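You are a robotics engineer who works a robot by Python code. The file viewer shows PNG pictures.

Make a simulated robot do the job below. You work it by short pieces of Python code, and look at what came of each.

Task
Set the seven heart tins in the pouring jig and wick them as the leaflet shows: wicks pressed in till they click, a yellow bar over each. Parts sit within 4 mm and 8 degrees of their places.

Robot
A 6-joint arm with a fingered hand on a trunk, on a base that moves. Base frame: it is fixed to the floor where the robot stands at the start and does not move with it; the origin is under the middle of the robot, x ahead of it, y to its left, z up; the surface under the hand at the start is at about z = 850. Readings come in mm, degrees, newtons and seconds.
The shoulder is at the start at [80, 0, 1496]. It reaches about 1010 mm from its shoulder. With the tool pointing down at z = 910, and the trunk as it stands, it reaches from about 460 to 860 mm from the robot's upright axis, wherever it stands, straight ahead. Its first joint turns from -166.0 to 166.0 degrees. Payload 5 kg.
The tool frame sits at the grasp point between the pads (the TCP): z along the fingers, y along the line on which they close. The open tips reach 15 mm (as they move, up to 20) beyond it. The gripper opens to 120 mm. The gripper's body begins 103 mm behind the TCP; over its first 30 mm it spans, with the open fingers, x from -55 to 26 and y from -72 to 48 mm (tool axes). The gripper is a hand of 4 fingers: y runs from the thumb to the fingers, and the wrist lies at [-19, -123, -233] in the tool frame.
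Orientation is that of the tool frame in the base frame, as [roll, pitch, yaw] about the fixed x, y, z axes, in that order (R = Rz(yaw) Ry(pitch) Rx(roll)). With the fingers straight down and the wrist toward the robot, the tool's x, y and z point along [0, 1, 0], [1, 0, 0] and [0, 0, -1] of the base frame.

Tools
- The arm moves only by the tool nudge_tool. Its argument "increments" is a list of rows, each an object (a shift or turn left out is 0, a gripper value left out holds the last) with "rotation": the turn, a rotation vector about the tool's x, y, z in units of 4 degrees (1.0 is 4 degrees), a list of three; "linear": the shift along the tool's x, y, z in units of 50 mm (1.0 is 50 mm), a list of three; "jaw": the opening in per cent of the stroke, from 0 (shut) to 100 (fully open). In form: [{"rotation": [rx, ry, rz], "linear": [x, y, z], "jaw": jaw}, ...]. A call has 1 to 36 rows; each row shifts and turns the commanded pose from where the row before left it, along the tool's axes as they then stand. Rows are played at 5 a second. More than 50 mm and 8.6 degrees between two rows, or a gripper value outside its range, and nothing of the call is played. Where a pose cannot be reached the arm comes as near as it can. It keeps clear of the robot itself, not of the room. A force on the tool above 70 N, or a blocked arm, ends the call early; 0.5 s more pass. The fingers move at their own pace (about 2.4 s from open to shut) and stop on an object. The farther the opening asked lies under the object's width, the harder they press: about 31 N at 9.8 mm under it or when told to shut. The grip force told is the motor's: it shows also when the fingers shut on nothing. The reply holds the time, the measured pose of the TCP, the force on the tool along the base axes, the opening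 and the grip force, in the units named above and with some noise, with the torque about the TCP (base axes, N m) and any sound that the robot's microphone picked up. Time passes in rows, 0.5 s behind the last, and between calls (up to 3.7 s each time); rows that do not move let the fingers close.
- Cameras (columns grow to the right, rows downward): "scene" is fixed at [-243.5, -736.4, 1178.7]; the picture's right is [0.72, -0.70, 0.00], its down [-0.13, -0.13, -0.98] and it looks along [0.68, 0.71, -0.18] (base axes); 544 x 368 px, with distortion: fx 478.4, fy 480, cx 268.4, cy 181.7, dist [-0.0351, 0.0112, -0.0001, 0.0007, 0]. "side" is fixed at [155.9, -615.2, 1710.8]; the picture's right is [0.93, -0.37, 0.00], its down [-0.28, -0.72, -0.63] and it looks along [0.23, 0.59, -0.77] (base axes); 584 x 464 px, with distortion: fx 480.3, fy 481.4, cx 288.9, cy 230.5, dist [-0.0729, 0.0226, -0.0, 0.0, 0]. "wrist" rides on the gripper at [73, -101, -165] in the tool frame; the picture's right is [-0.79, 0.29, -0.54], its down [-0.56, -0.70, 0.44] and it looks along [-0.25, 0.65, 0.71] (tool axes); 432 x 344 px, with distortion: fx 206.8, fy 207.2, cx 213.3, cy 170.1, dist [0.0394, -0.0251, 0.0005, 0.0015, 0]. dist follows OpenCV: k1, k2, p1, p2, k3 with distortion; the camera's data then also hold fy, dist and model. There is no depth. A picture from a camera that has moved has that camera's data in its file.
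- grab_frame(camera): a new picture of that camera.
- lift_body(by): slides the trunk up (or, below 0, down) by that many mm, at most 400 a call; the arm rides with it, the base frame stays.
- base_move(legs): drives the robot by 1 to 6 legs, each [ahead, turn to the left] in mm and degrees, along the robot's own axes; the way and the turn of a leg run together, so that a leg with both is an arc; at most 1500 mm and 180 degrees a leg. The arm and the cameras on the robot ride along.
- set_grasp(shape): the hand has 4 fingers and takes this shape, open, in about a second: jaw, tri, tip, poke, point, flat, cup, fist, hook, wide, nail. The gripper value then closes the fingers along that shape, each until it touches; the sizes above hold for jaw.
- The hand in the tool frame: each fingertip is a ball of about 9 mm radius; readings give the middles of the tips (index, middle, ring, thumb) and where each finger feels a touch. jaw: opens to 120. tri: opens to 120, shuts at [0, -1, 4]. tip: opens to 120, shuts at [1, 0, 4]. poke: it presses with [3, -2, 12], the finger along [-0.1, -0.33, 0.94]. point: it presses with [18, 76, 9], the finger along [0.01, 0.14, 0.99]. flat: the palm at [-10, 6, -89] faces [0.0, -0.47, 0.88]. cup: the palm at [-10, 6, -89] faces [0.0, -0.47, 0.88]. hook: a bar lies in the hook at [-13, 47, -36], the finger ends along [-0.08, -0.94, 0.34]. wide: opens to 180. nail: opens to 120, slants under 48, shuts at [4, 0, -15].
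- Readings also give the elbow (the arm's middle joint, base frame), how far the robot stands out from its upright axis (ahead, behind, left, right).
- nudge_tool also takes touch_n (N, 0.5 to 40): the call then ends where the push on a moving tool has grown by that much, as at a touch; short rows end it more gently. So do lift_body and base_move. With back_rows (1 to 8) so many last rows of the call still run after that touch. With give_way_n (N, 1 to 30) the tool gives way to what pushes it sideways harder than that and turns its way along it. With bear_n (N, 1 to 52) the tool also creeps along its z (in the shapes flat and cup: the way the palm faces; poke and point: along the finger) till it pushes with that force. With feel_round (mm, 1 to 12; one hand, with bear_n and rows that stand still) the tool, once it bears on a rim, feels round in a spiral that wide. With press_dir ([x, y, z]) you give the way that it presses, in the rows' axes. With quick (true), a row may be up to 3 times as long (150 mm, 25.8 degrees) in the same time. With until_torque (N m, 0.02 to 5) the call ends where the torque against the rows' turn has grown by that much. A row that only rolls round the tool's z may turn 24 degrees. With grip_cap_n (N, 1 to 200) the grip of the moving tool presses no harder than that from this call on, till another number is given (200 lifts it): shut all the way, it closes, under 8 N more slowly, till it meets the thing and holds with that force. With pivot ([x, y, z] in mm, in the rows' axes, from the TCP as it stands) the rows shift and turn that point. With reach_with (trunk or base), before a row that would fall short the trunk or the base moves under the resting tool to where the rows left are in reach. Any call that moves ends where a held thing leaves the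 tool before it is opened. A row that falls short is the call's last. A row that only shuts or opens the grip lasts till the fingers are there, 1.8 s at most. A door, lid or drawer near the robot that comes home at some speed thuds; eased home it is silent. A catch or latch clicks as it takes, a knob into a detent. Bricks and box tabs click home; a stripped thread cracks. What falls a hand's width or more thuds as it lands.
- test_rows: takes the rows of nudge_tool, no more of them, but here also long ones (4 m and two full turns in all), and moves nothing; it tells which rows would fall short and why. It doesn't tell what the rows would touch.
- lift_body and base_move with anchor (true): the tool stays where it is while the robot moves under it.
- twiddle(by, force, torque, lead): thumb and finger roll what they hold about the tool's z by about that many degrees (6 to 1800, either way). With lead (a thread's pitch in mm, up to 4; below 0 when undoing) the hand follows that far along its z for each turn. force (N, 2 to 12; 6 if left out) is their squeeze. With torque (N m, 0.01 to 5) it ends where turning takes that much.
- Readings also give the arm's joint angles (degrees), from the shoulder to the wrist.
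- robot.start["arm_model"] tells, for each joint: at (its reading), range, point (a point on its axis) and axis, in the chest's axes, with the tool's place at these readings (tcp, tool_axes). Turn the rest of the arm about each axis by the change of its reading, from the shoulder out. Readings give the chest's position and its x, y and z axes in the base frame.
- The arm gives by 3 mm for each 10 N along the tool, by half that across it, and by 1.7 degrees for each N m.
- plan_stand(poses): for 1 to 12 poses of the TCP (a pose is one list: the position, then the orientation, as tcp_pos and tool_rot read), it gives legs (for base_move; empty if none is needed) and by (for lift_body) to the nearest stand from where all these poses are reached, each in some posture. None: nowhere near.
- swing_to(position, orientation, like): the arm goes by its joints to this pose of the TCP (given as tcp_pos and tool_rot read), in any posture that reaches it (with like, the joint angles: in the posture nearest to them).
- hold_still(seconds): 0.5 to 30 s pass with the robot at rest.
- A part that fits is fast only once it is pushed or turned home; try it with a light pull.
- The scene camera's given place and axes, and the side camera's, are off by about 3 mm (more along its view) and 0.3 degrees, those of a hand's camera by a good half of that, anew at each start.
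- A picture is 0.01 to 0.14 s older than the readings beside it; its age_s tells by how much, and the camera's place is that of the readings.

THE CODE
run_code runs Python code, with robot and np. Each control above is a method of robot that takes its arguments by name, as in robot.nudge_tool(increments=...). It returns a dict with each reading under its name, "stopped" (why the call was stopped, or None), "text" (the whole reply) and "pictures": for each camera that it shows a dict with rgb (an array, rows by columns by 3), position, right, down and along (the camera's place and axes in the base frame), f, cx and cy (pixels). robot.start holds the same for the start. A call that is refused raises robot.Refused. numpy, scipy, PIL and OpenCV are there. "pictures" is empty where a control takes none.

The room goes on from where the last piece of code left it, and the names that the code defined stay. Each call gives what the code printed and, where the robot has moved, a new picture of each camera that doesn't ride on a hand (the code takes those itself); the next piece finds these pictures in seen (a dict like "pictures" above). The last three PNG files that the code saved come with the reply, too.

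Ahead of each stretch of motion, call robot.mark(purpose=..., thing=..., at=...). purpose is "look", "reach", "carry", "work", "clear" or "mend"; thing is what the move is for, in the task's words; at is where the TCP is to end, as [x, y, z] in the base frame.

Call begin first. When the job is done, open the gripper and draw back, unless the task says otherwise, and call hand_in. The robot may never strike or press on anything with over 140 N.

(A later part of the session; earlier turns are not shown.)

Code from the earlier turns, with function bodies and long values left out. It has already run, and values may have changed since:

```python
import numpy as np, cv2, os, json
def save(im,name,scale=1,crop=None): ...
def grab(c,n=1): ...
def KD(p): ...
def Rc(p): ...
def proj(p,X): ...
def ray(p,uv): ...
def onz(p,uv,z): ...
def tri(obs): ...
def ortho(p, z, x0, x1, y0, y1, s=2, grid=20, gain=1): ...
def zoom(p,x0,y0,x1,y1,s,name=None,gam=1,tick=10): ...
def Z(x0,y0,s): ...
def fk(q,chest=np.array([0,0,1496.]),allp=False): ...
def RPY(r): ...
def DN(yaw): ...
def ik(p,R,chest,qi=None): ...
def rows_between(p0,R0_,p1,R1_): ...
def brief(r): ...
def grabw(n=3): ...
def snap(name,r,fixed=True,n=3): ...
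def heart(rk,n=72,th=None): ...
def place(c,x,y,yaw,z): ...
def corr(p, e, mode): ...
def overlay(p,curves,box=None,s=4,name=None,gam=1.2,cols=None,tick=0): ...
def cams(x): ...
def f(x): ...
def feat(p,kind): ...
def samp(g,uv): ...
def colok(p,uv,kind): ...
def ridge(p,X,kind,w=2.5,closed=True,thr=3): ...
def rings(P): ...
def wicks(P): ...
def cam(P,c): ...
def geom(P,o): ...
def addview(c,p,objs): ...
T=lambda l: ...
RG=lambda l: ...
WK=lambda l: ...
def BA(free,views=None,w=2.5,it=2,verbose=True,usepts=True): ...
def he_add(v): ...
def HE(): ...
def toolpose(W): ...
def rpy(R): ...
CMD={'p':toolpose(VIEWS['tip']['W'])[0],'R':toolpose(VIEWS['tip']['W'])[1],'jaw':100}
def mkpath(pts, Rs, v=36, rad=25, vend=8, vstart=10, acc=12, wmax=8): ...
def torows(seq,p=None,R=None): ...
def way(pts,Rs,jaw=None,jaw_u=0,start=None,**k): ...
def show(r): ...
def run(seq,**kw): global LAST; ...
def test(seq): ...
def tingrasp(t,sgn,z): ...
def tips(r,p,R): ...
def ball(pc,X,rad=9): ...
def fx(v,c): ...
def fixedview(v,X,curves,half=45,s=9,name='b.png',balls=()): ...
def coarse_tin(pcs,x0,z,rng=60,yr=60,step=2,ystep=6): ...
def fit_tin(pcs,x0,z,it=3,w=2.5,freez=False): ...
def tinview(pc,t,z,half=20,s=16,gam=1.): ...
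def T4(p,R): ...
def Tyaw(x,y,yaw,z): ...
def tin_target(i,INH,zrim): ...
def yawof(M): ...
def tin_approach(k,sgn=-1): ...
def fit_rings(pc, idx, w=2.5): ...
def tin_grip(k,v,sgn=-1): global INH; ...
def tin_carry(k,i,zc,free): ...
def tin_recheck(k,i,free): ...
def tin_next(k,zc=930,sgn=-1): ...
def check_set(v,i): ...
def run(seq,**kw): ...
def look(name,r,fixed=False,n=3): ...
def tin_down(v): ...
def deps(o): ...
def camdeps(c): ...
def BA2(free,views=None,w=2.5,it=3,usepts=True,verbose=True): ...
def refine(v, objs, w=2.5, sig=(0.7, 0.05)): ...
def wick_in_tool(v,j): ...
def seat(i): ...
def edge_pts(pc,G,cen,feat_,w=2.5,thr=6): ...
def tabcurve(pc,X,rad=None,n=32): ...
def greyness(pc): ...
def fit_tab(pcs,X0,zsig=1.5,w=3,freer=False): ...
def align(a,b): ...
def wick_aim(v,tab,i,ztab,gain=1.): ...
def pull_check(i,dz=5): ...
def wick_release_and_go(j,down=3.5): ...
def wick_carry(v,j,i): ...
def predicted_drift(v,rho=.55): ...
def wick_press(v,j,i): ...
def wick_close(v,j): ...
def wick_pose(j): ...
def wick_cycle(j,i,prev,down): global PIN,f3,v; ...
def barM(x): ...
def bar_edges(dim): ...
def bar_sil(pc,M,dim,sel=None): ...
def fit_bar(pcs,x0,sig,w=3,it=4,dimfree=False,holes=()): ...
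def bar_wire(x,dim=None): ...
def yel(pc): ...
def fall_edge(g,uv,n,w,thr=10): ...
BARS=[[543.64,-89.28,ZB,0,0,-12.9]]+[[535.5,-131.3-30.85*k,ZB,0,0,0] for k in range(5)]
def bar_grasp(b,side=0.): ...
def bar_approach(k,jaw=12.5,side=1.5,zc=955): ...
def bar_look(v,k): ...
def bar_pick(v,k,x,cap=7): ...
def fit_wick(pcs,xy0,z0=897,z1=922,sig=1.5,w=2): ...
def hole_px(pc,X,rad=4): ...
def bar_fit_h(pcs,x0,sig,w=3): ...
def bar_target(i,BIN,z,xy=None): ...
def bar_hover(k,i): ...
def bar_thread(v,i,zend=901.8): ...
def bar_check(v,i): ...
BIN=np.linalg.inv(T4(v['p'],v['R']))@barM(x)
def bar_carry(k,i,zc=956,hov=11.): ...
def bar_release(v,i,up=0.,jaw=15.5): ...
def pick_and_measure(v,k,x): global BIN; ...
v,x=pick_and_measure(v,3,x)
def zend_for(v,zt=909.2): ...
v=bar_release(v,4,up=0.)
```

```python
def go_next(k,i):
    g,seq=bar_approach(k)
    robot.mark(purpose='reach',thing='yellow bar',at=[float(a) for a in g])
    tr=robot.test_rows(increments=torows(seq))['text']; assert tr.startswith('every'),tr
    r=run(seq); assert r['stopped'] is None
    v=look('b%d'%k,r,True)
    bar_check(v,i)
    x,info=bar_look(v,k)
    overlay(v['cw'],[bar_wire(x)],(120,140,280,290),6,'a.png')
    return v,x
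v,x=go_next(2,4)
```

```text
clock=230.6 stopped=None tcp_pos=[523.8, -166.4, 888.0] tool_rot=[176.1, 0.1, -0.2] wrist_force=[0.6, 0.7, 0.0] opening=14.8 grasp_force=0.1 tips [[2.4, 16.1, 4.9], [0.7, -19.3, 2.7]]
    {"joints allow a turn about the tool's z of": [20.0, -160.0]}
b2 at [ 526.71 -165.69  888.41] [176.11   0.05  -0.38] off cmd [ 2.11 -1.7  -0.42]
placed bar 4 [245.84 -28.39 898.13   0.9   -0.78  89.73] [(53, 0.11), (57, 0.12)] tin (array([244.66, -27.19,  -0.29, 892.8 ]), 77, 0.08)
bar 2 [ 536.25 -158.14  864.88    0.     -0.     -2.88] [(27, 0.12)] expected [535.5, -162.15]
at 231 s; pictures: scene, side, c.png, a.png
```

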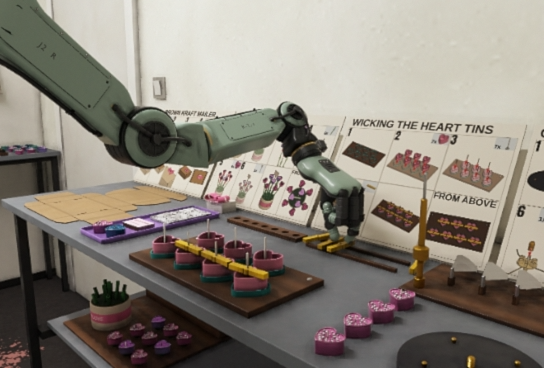

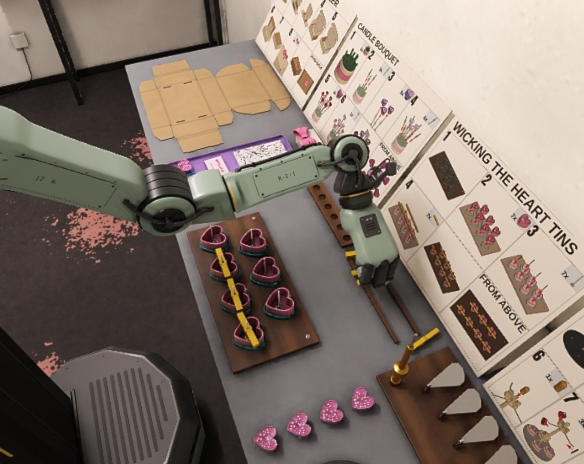

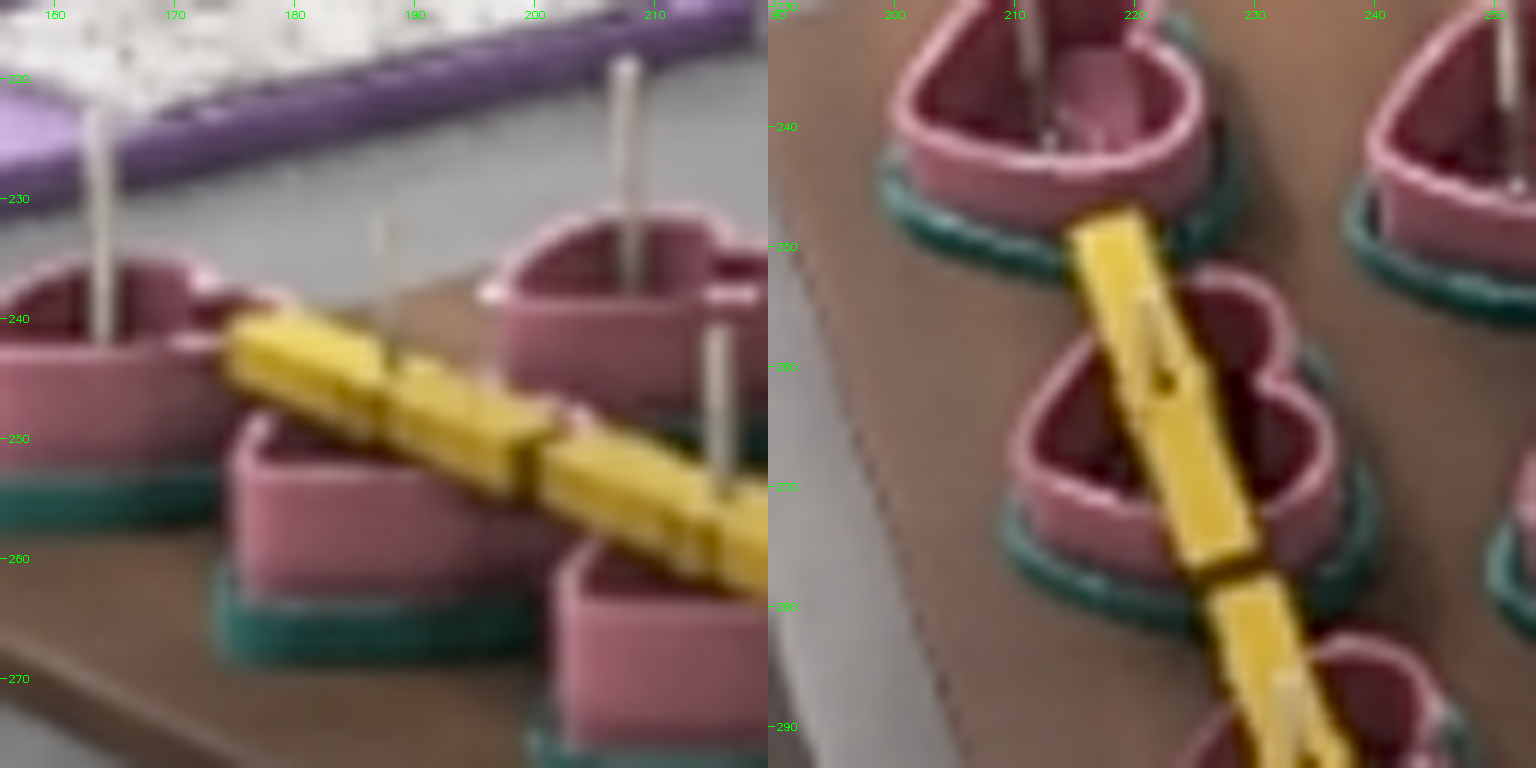

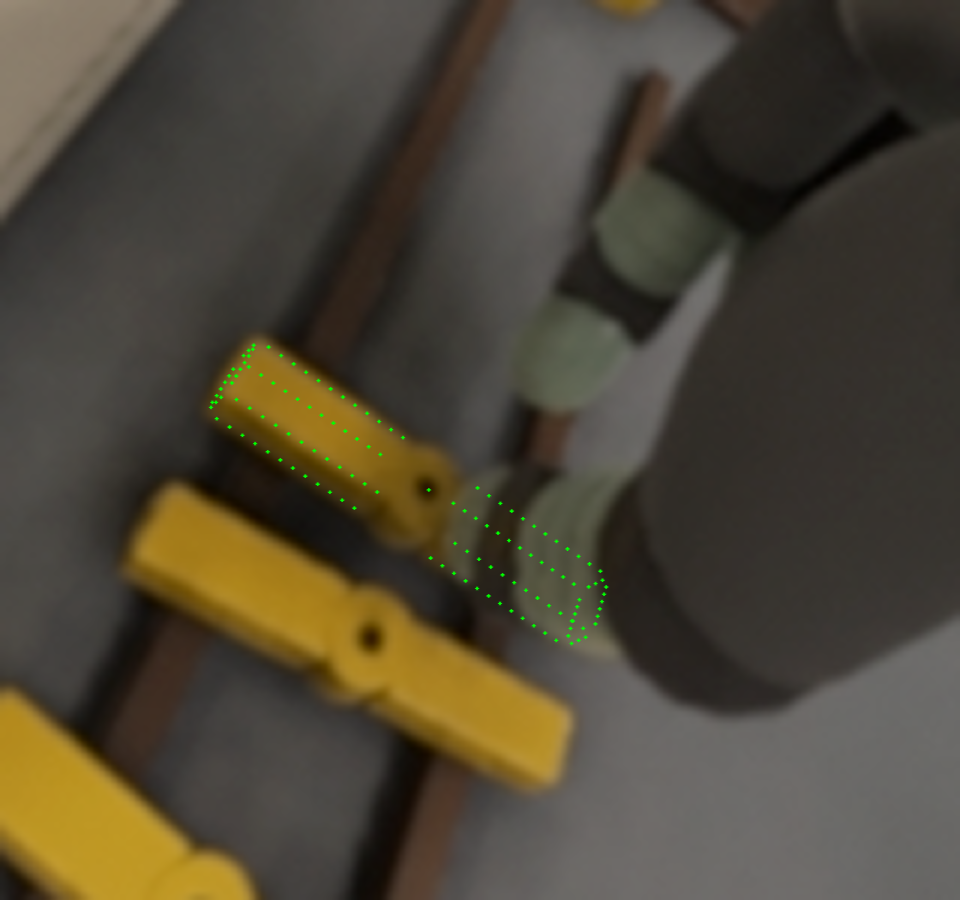

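```python
x2,*i2=bar_fit_h([v['cw']],x,[3,3,.3,.01,.01,3]); print(x2,i2)
x1,*i1=bar_fit_h([v['cw']],BARS[1],[3,3,.3,.01,.01,3],w=4); print(x1,i1)
x0_,i0=fit_bar([v['cw']],BARS[0],[3,3,.3,.01,.01,3],w=4); print(x0_,i0)
overlay(v['cw'],[bar_wire(x2),bar_wire(x1),bar_wire(x0_)],(80,140,280,344),5,'a.png')
print(tips(LAST,v['p'],v['R']))
def y_at(b,xx): return b[1]+(xx-b[0])*np.tan(np.radians(b[5]))
print('gap at pinch',y_at(x1,525)-y_at(x2,525)-11.2)
```

```text
[ 536.32 -158.05  864.87    0.     -0.     -3.11] [[(27, 0.13)], 51.2, array([0.05, 0.07])]
[ 536.29 -131.48  864.71    0.     -0.     -0.19] [[(66, 0.19)], 97.6, array([ 0.1 , -0.04])]
[544.72 -89.35 864.99  -0.     0.   -13.1 ] [(54, 0.11)]
[array([ 529.  , -182.1 ,  884.61]), array([ 527.53, -146.62,  884.4 ])]
gap at pinch 14.789832660768457
at 231 s; pictures: a.png
```

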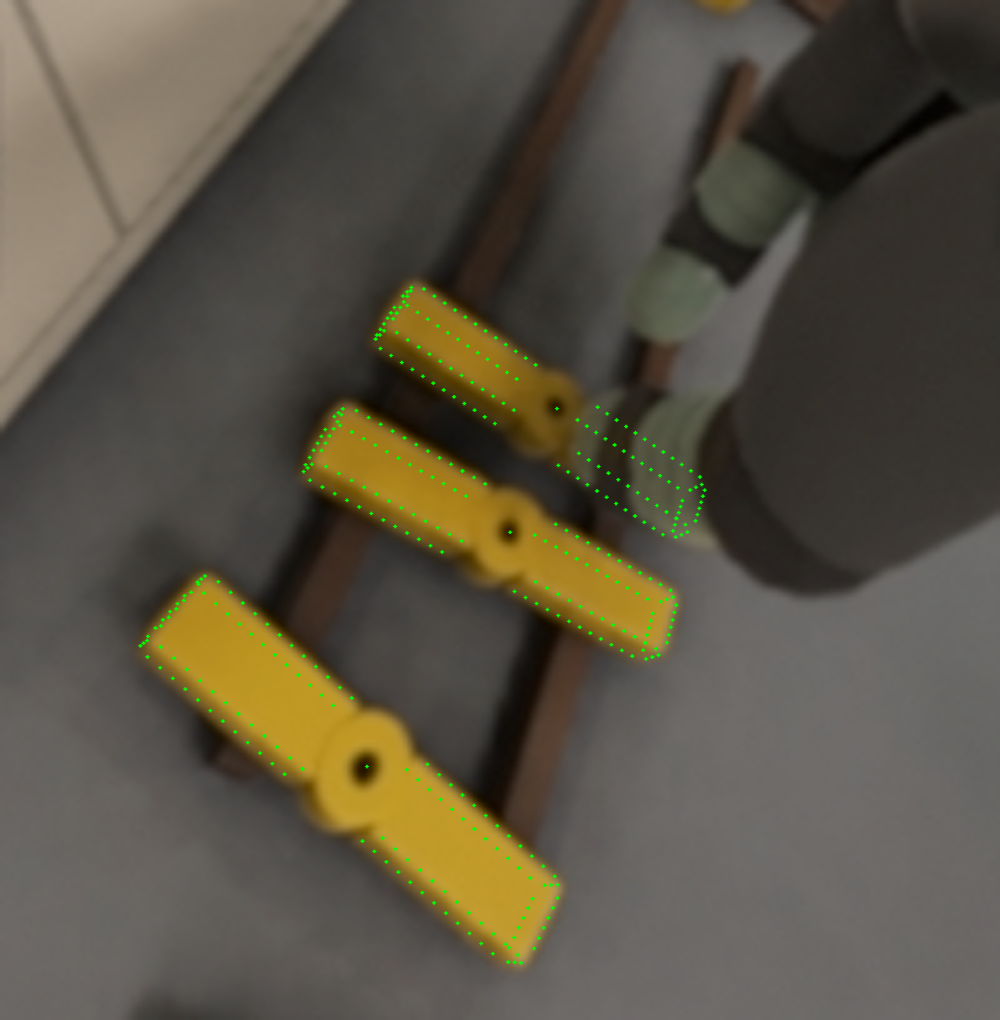

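```python
def bar_pick2(v,k,x,slant=2.5,side=1.6,cap=7):
    g1,Rg=bar_grasp(x,side); g2,_=bar_grasp(x,0.5); dr=predicted_drift(v,.6)
    dz=(v['p']-CMD['p'])[2]*.4
    c1=CMD['p']+(g1-v['p'])-dr+[0,0,dz]; c2=CMD['p']+(g2-v['p'])-dr+[0,0,dz]; print('to',c1,'from',CMD['p'])
    seq=[(c1+d,Rg,None) for d in ([0,-slant-.7,14],[0,-slant,10],[0,-slant*.4,7.2],[0,0,4.4],[0,0,1.8],[0,0,0])]
    r=run(seq,touch_n=3)
    if r['stopped']: 
        return look('bs',r,True),False
    r=run([(c2,Rg,0)],grip_cap_n=cap)
    return look('bc%d'%k,r,True),True
BARS[2]=list(x2); BARS[1]=list(x1); BARS[0]=list(x0_)
v,ok=bar_pick2(v,2,x2); print(ok)
x,info=bar_look(v,2)
x,*inf=bar_fit_h([v['cw']],x,[3,3,.3,.01,.01,3]); print(x,inf)
BIN=np.linalg.inv(T4(v['p'],v['R']))@barM(x); print('BIN',BIN[:3,3],rpy(BIN[:3,:3]))
x1n,*i1=bar_fit_h([v['cw']],np.array(BARS[1])+[0,3,0,0,0,0],[3,3,.3,.01,.01,3],w=5); print(x1n,i1)
overlay(v['cw'],[bar_wire(x),bar_wire(x1n)],(80,140,280,344),5,'a.png')
```

```text
to [ 524.07 -158.38  870.08] from [ 524.6  -163.99  888.83]
clock=232.1 stopped=None tcp_pos=[523.7, -157.5, 870.4] tool_rot=[176.0, 0.2, -3.2] wrist_force=[-0.4, 0.0, -0.6] opening=14.8 grasp_force=0.1 tips [[2.4, 16.1, 4.9], [0.7, -19.3, 2.7]]
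    {"joints allow a turn about the tool's z of": [20.0, -160.0]}
clock=232.8 stopped=None tcp_pos=[524.1, -157.4, 870.8] tool_rot=[176.0, 0.1, -3.2] wrist_force=[0.6, 0.0, 1.7] opening=4.8 grasp_force=6.2 tips [[2.4, 12.9, 6.1], [-0.4, -15.8, 3.5]]
    {'touch': [[2.1, 6.1, 4.9], None, None, [0.0, -6.0, 3.7]], "joints allow a turn about the tool's z of": [20.0, -160.0]}
bc2 at [ 526.59 -157.37  871.41] [176.     0.12  -3.25] off cmd [ 2.47 -0.09  1.32]
True
bar 2 [ 535.11 -158.24  864.89    0.      0.     -2.07] [(32, 0.12)] expected [np.float64(536.3214167734001), np.float64(-158.05241479100812)]
[ 535.35 -158.55  864.85    0.      0.     -1.51] [[(32, 0.15)], 44.0, array([0.12, 0.18])]
BIN [8.83 0.22 6.57] [-176.      0.24   -1.73]
[ 535.96 -124.15  864.54    0.     -0.     -5.41] [[(66, 0.18)], 76.5, array([-0.02,  0.01])]
at 233 s; pictures: scene, side, a.png
```

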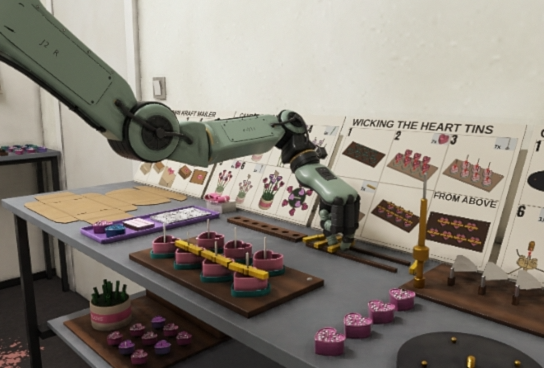

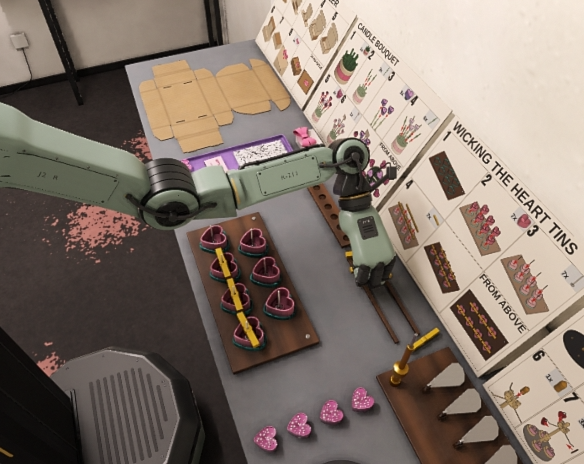

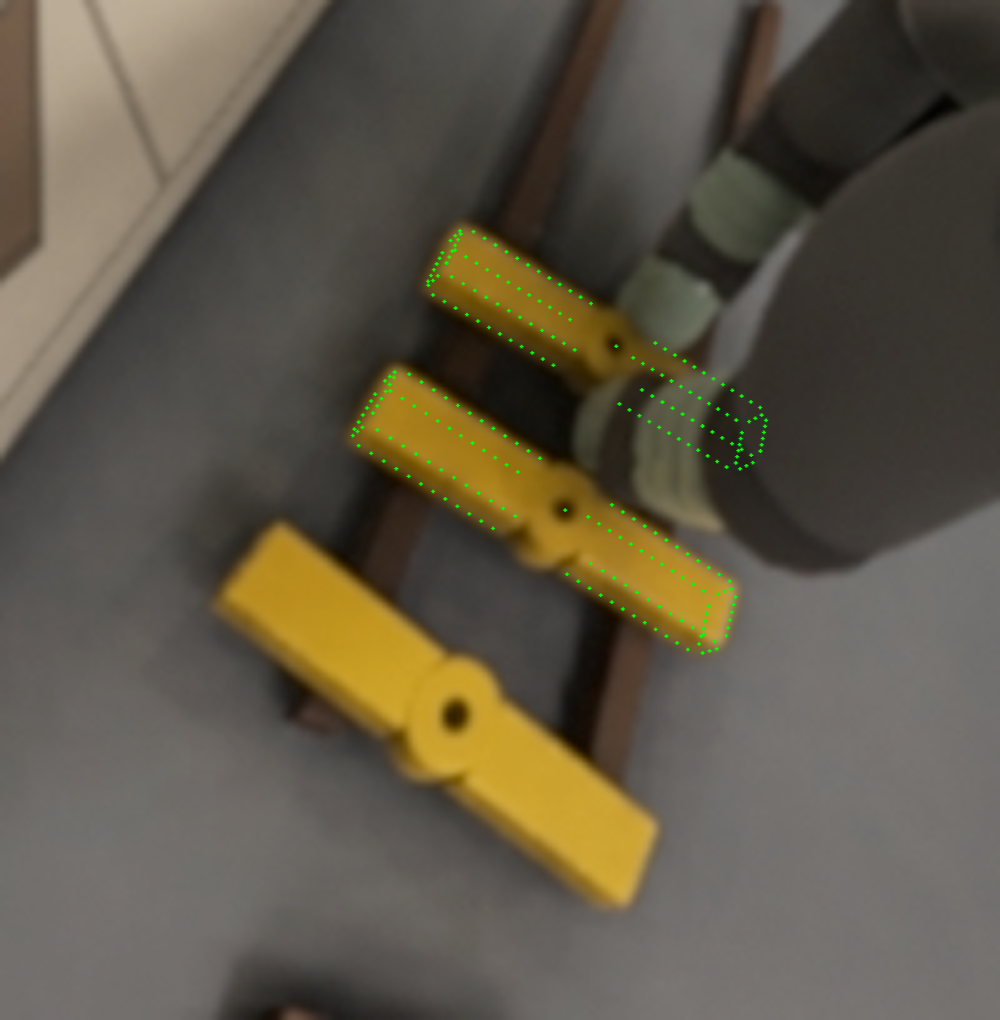

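```python
BARS[1]=list(x1n)
v=bar_carry(2,3)
```

```text
clock=236.9 stopped=None tcp_pos=[243.4, 45.7, 944.4] tool_rot=[176.3, 0.2, 88.2] wrist_force=[0.3, 1.1, 0.0] opening=5.7 grasp_force=7.2 tips [[1.4, 11.8, 5.4], [0.1, -14.3, 2.8]]
    {'touch': [[2.4, 4.3, 5.2], None, None, [0.5, -7.4, 4.5]], "joints allow a turn about the tool's z of": [50.0, -70.0]}
bp2 at [243.63  44.93 945.63] [176.27   0.24  88.31] off cmd [-0.31 -0.21  1.07]
refined [ 0.66 -0.15  0.27 -0.    0.   -0.01] 267 tool [244.06  44.4  945.89]
pred [244.97  53.17 939.31   0.28   0.12  90.06] 
fit  [244.54  53.6  938.31  -0.37   1.94  92.19] [[(21, 0.13), (34, 0.22), (33, 0.14)], 75.9, array([-0.03, -0.  ])]
wick [245.24  53.98] [12, 12] seat [244.89  53.93]
at 237 s; pictures: scene, side, a.png, b.png
```

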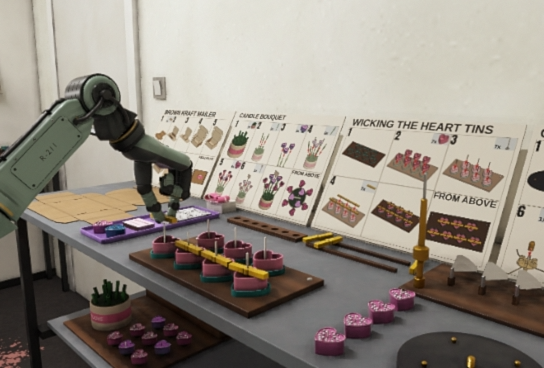

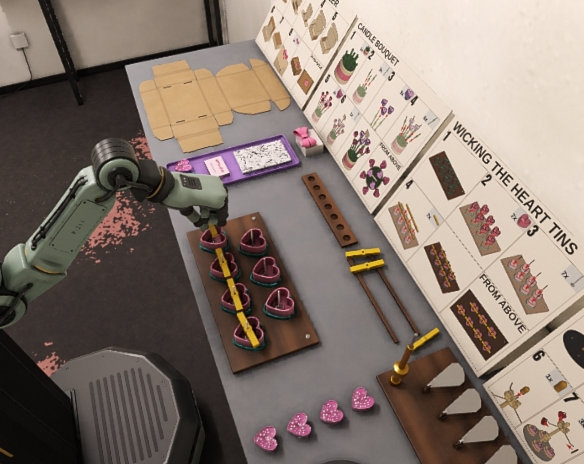

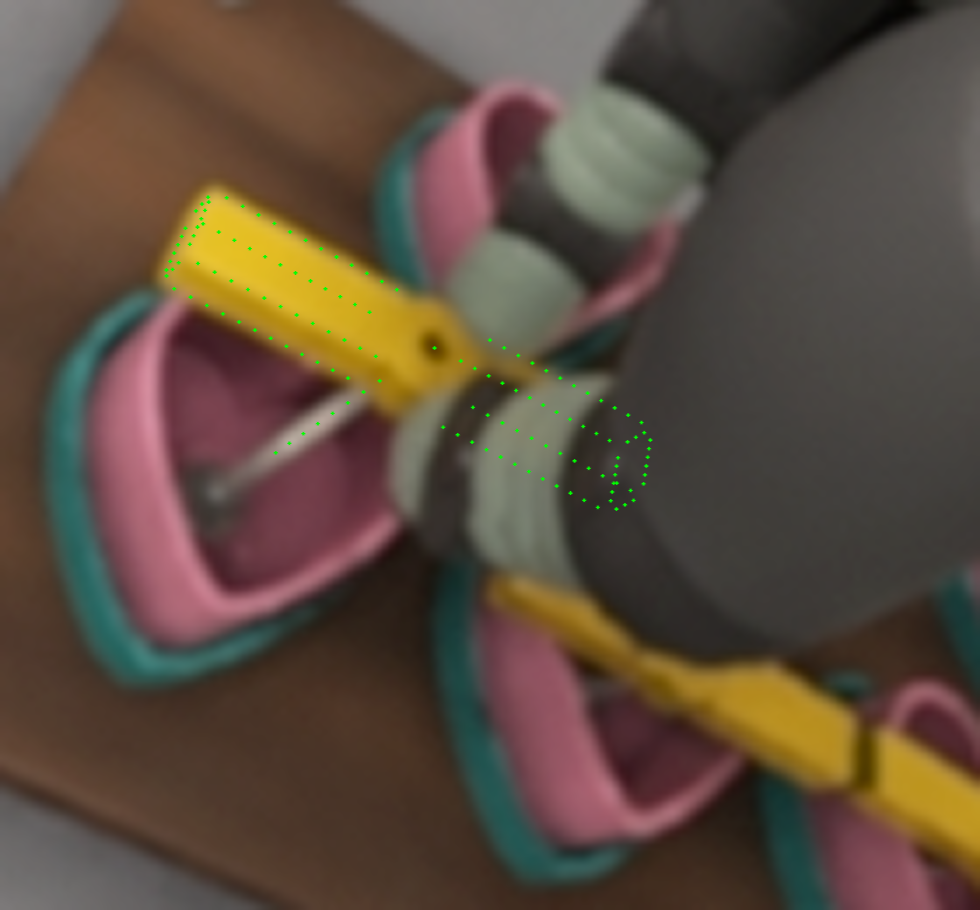

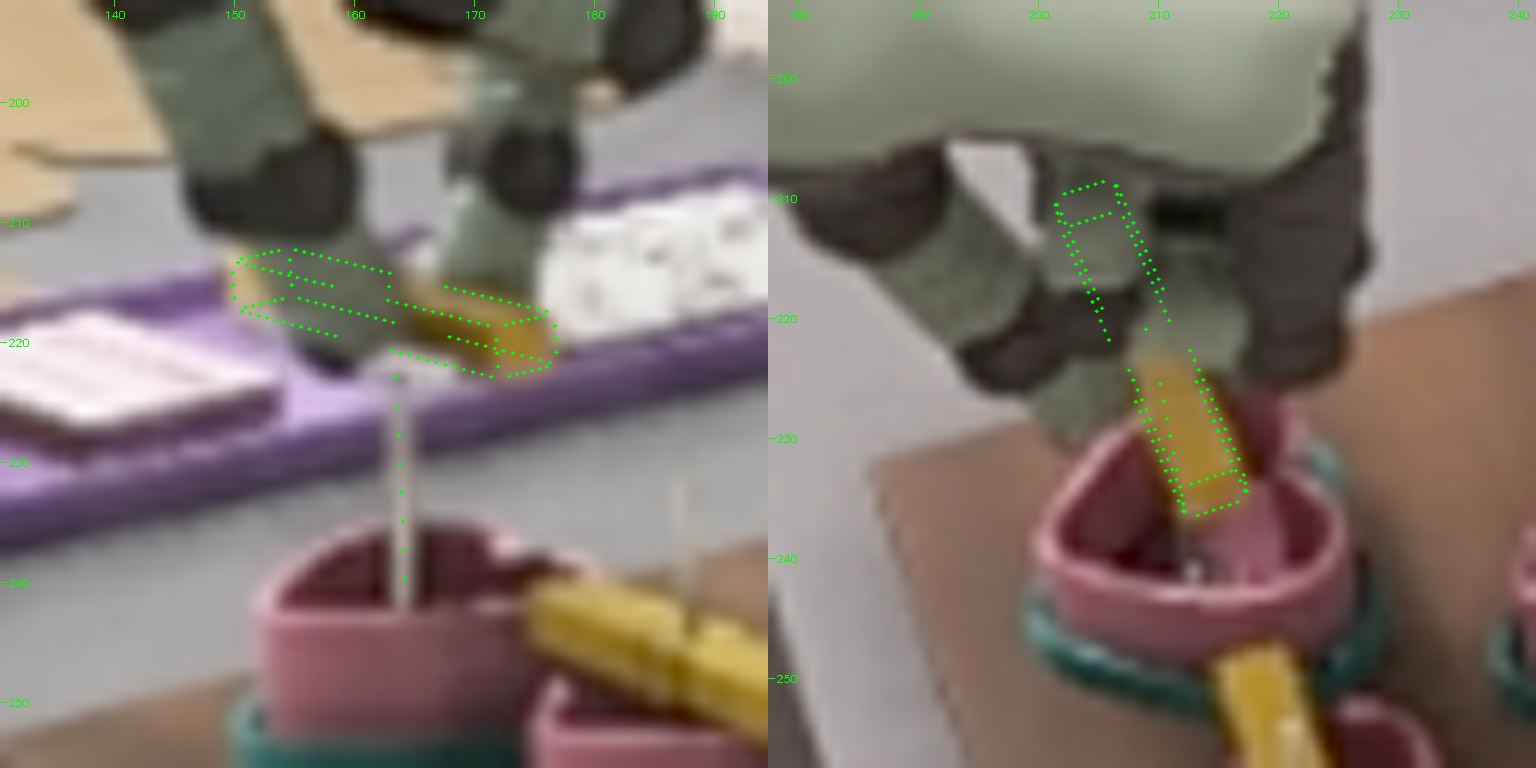

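```python
v=bar_thread(v,3,zend=zend_for(v))
print(v['p'],CMD['p'])
```

```text
corr [0.59 0.17 0.  ] -2.1886644948836107 35.893158623868885
clock=239.0 stopped=None tcp_pos=[243.8, 44.5, 908.9] tool_rot=[176.2, 0.2, 86.3] wrist_force=[0.3, 0.4, 0.0] opening=5.6 grasp_force=7.3 tips [[1.4, 11.8, 5.4], [0.1, -14.3, 2.8]]
    {'touch': [[2.4, 6.0, 4.6], None, None, [0.5, -6.8, 2.9]], "joints allow a turn about the tool's z of": [60.0, -80.0]}
bd at [244.39  44.47 908.99] [176.29   0.25  86.37] off cmd [ 0.22 -0.86  0.32]
refined [ 0.58 -0.8   1.04  0.02 -0.    0.01] 188 tool [245.83  44.16 909.02]
pred [246.62  53.35 901.45  -0.36   1.93  90.25] 
fit  [246.15  53.74 902.46  -0.14   1.15  91.14] [(26, 0.21), (19, 0.12), (26, 0.16)]
[245.83  44.16 909.02] [244.18  45.33 908.67]
at 239 s; pictures: scene, side, a.png, b.png
```

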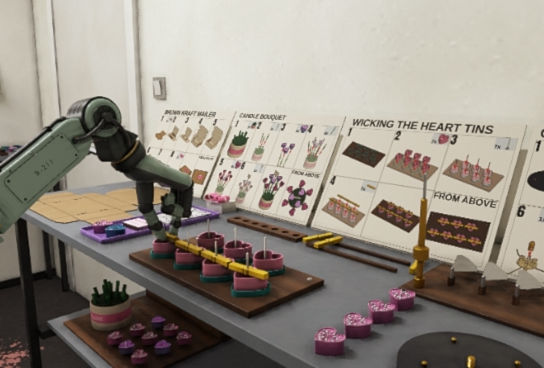

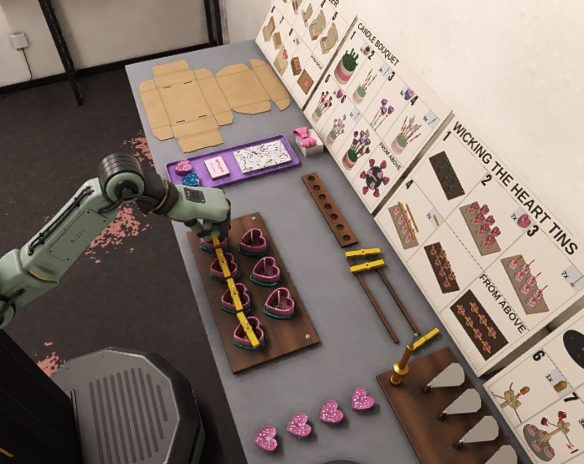

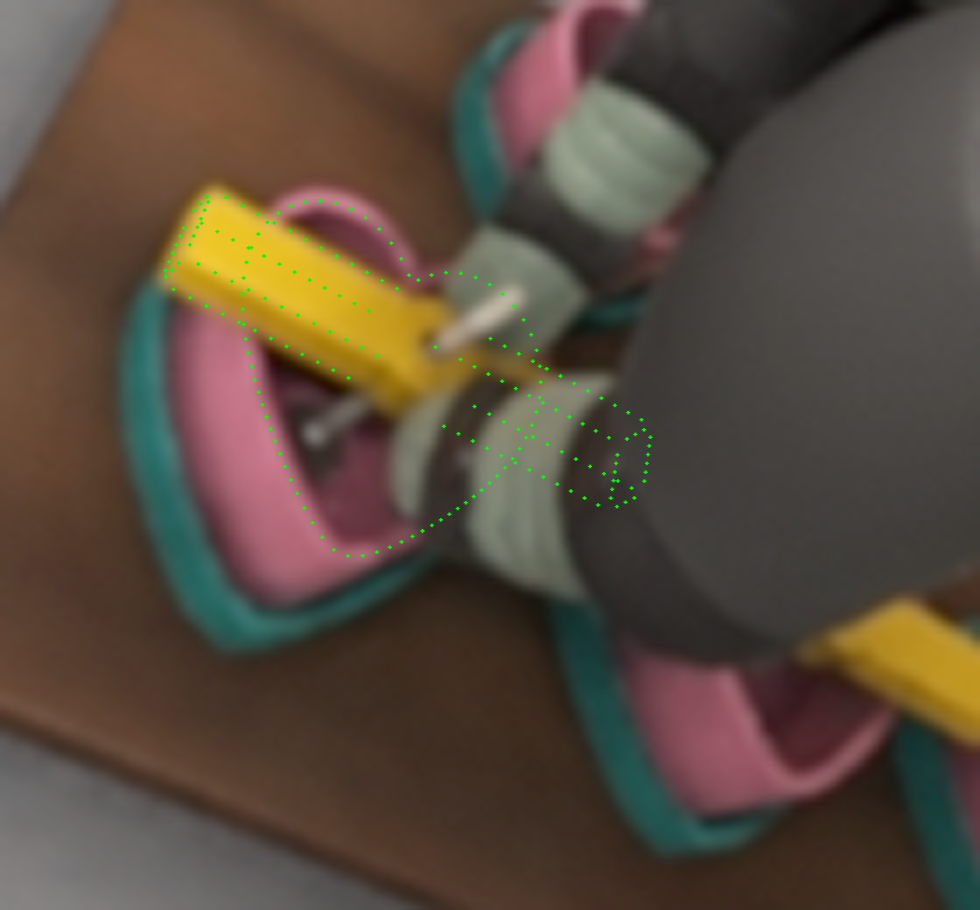

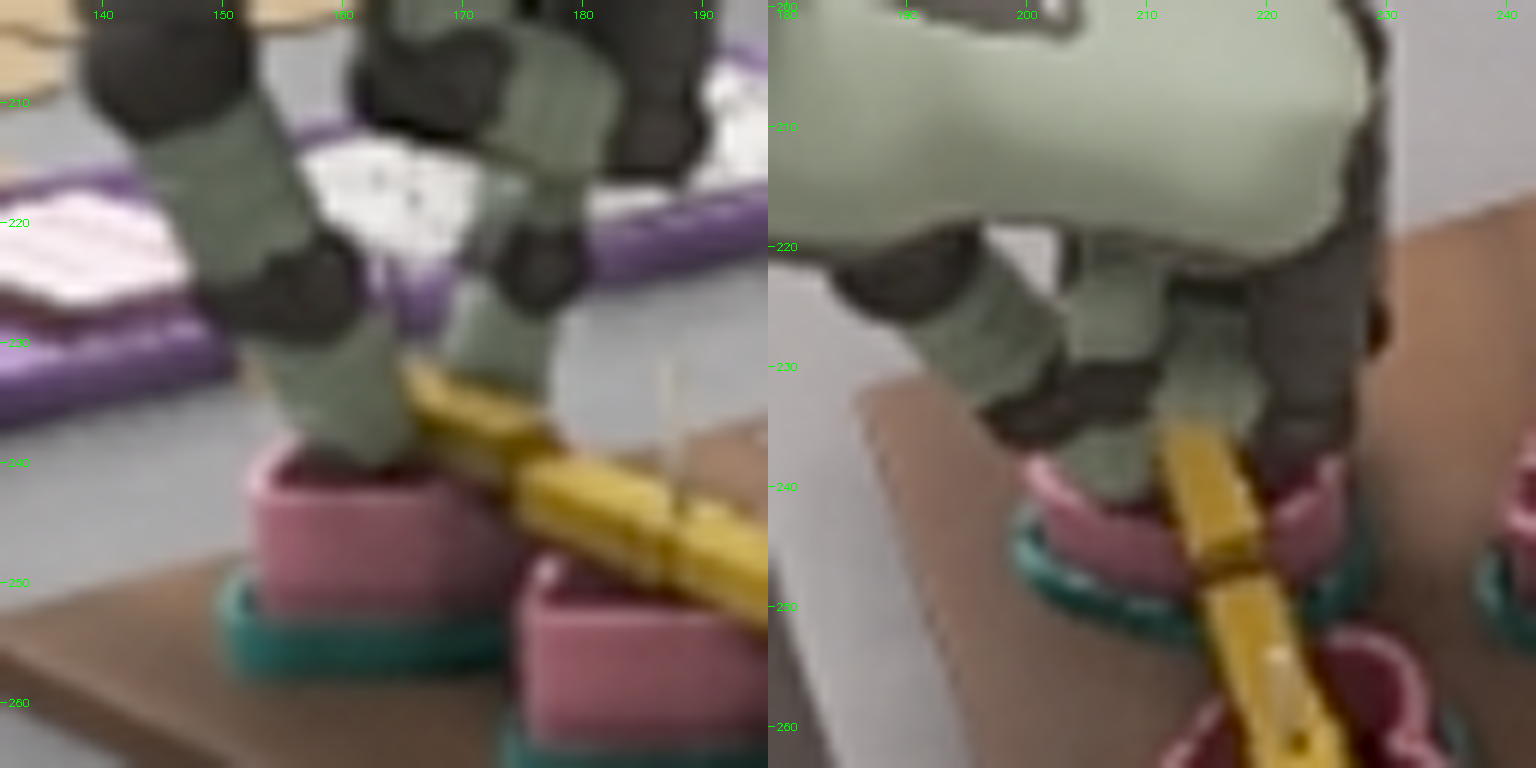

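```python
v=bar_release(v,3,up=0.)
if abs(v['bar'][5]-90)<4 and abs(v['bar'][2]-898)<1.5:
    v,x=go_next(1,3)
```

```text
clock=240.5 stopped=None tcp_pos=[243.8, 44.5, 909.2] tool_rot=[176.2, 0.2, 86.3] wrist_force=[0.6, 0.5, -0.1] opening=21.2 grasp_force=0.0 tips [[2.9, 19.1, 5.4], [0.0, -20.3, 2.4]]
    {'mean force': [0.07, 0.03, -0.12], "joints allow a turn about the tool's z of": [60.0, -80.0]}
br at [244.41  44.49 909.26] [176.25   0.24  86.36] off cmd [ 0.23 -0.84  0.59]
refined [ 0.27 -0.5   1.15  0.01 -0.01  0.01] 180 tool [245.63  44.24 908.88]
released [245.88  53.99 899.18  -0.19  -2.19  88.84] [(31, 0.14), (24, 0.19), (25, 0.1)]
clock=244.3 stopped=None tcp_pos=[524.8, -124.7, 888.9] tool_rot=[176.1, 0.0, -5.4] wrist_force=[0.5, 0.6, 0.1] opening=14.9 grasp_force=0.0 tips [[2.5, 17.0, 5.2], [0.5, -17.1, 3.3]]
    {"joints allow a turn about the tool's z of": [20.0, -170.0]}
b1 at [ 525.92 -125.57  888.27] [176.15   0.09  -5.42] off cmd [ 0.98 -0.62 -0.56]
placed bar 3 [246.61  50.84 898.38   4.22  -1.59  87.49] [(59, 0.15), (59, 0.12)] tin (array([245.63,  54.17,   1.5 , 892.63]), 75, 0.09)
bar 1 [ 535.64 -124.1   864.55    0.     -0.     -4.94] [(34, 0.06)] expected [np.float64(535.9613122260223), np.float64(-124.15270375898415)]
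at 244 s; pictures: scene, side, b.png, c.png, a.png
```

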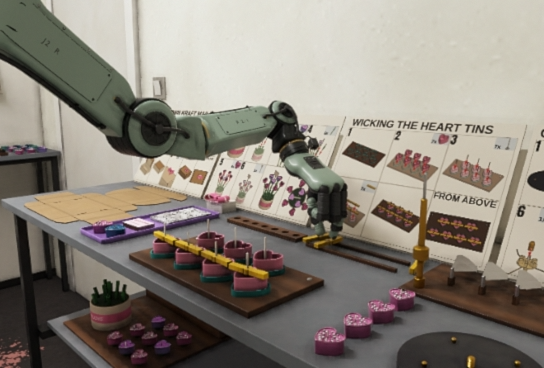

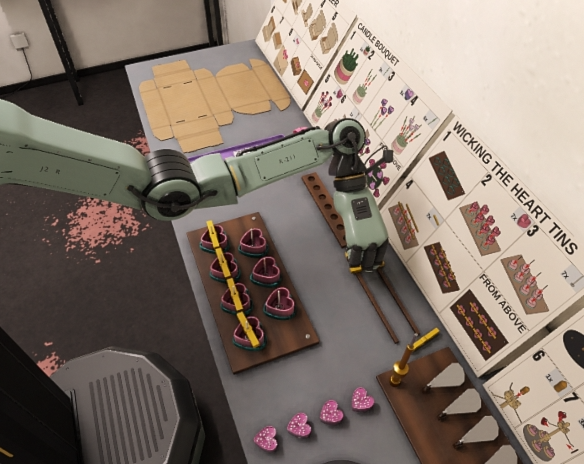

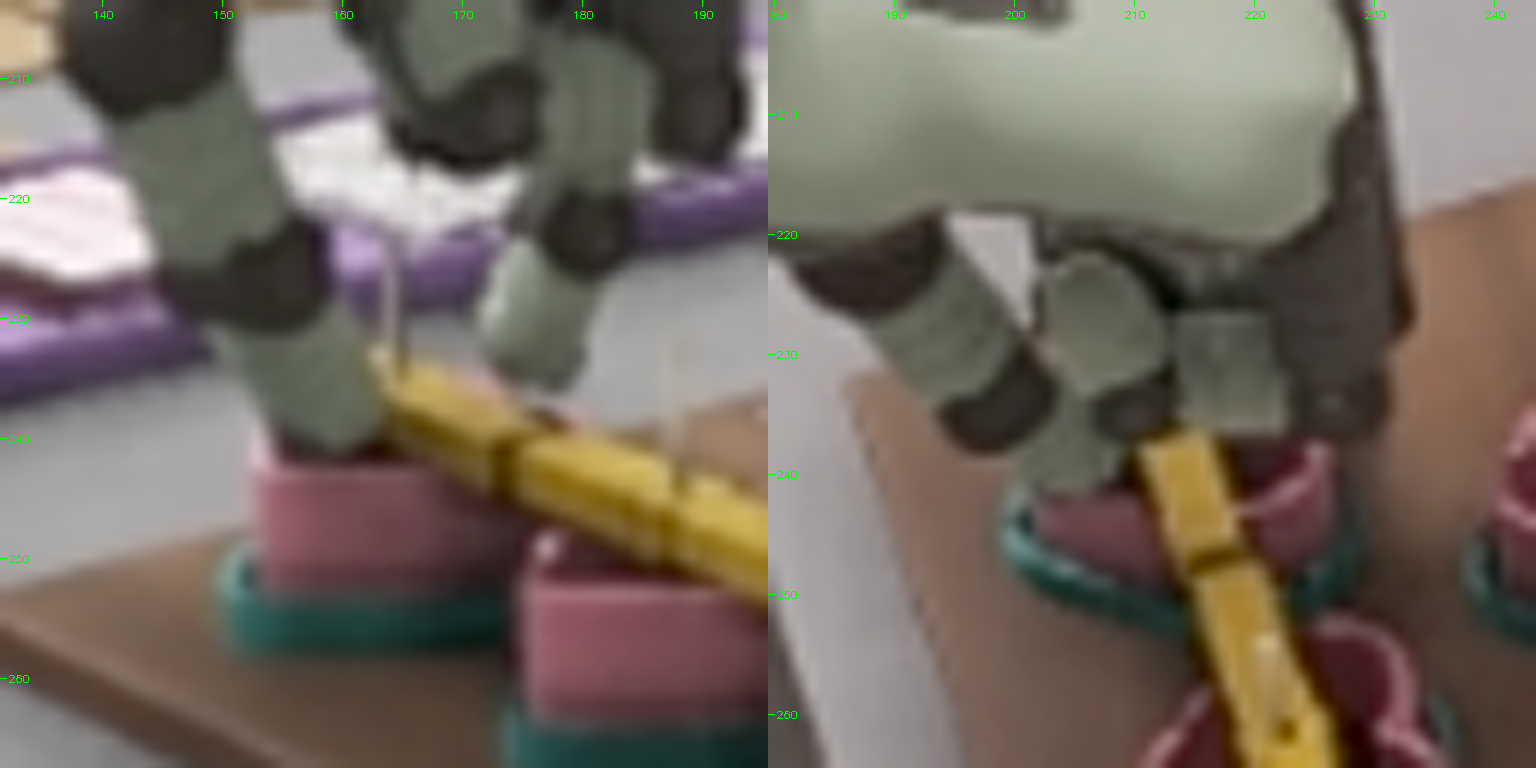

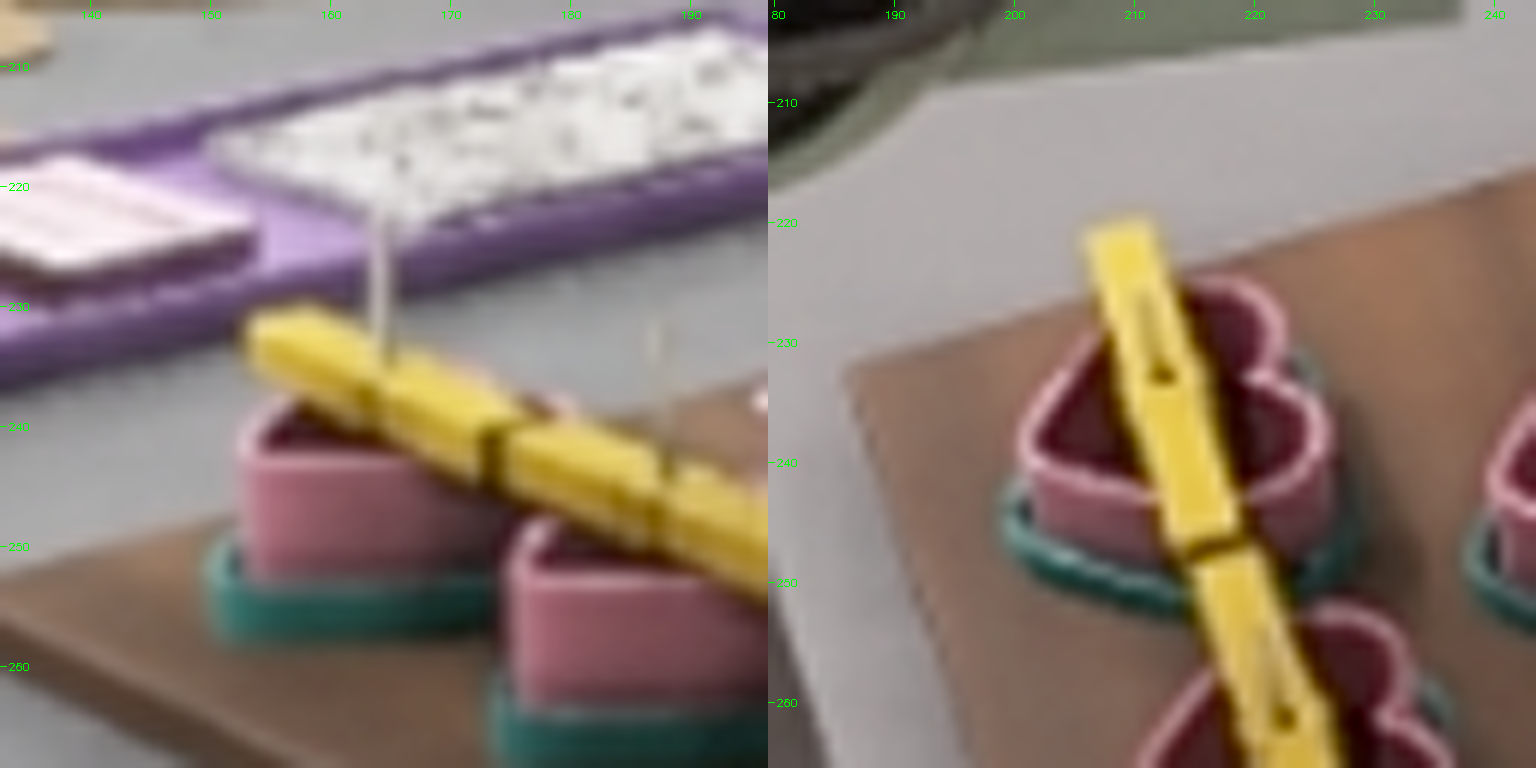

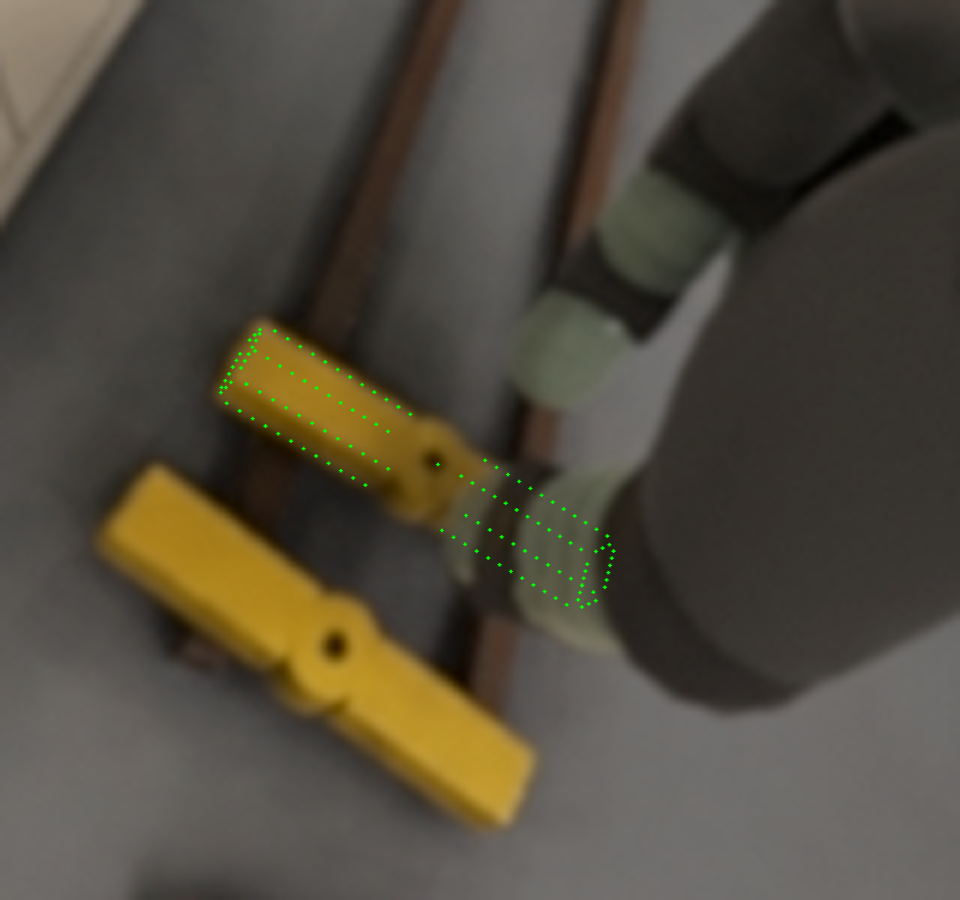

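```python
x,*inf=bar_fit_h([v['cw']],x,[3,3,.3,.01,.01,3]); print(x,inf)
v,x=pick_and_measure(v,1,x)
x0_,i0=fit_bar([v['cw']],BARS[0],[3,3,.3,.01,.01,3],w=4); print('bar0',x0_,i0)
v=bar_carry(1,0)
```

```text
[ 535.87 -124.18  864.47    0.     -0.     -4.94] [[(34, 0.12)], 50.4, array([0.34, 0.13])]
to [ 524.28 -124.51  870.17]
clock=245.4 stopped=None tcp_pos=[524.2, -125.1, 871.2] tool_rot=[176.1, 0.0, -5.0] wrist_force=[-0.5, -0.7, 0.2] opening=14.9 grasp_force=0.0 tips [[2.5, 17.0, 5.2], [0.5, -17.1, 3.3]]
    {"joints allow a turn about the tool's z of": [20.0, -170.0]}
clock=246.1 stopped=None tcp_pos=[524.5, -122.7, 871.6] tool_rot=[176.2, 0.0, -5.0] wrist_force=[-0.6, -0.5, 1.6] opening=2.9 grasp_force=7.2 tips [[2.5, 12.7, 6.2], [-0.1, -13.9, 3.6]]
    {'touch': [[1.6, 6.6, 6.4], None, None, [0.0, -6.0, 5.3]], "joints allow a turn about the tool's z of": [10.0, -170.0]}
bc1 at [ 525.36 -123.09  869.88] [176.21  -0.05  -4.95] off cmd [ 0.99  0.42 -0.29]
bar 1 [ 535.72 -124.32  864.55    0.     -0.     -2.78] [(35, 0.12)] expected [np.float64(535.9613122260223), np.float64(-124.15270375898415)]
[ 535.9  -124.67  864.48    0.     -0.     -2.15] [[(35, 0.15)], 45.6, array([0.18, 0.23])]
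BIN [10.64  0.3   5.44] [-176.22    0.13   -2.79]
bar0 [543.55 -88.96 864.76  -0.    -0.   -13.03] [(66, 0.2)]
clock=250.2 stopped=None tcp_pos=[321.8, 3.7, 944.6] tool_rot=[176.4, 0.1, 87.1] wrist_force=[0.2, -0.2, 1.0] opening=4.0 grasp_force=7.0 tips [[2.5, 12.7, 6.2], [-0.1, -13.9, 3.6]]
    {'touch': [[1.7, 6.8, 5.3], None, None, [-0.4, -6.1, 4.6]], "joints allow a turn about the tool's z of": [60.0, -70.0]}
bp1 at [322.12   4.28 944.7 ] [176.4    0.17  87.12] off cmd [0.65 0.69 1.3 ]
refined [ 0.21  0.6   0.3   0.01 -0.03 -0.  ] 287 tool [321.96   3.81 944.28]
pred [323.13  14.38 938.84   0.21   0.19  89.94] 
fit  [323.6   13.92 936.37  -0.6    2.16  90.72] [[(35, 0.09), (41, 0.31), (38, 0.14)], 73.5, array([-0.08,  0.08])]
wick [321.53  15.51] [12, 12] seat [322.65  14.19]
at 250 s; pictures: scene, side, a.png, b.png
```

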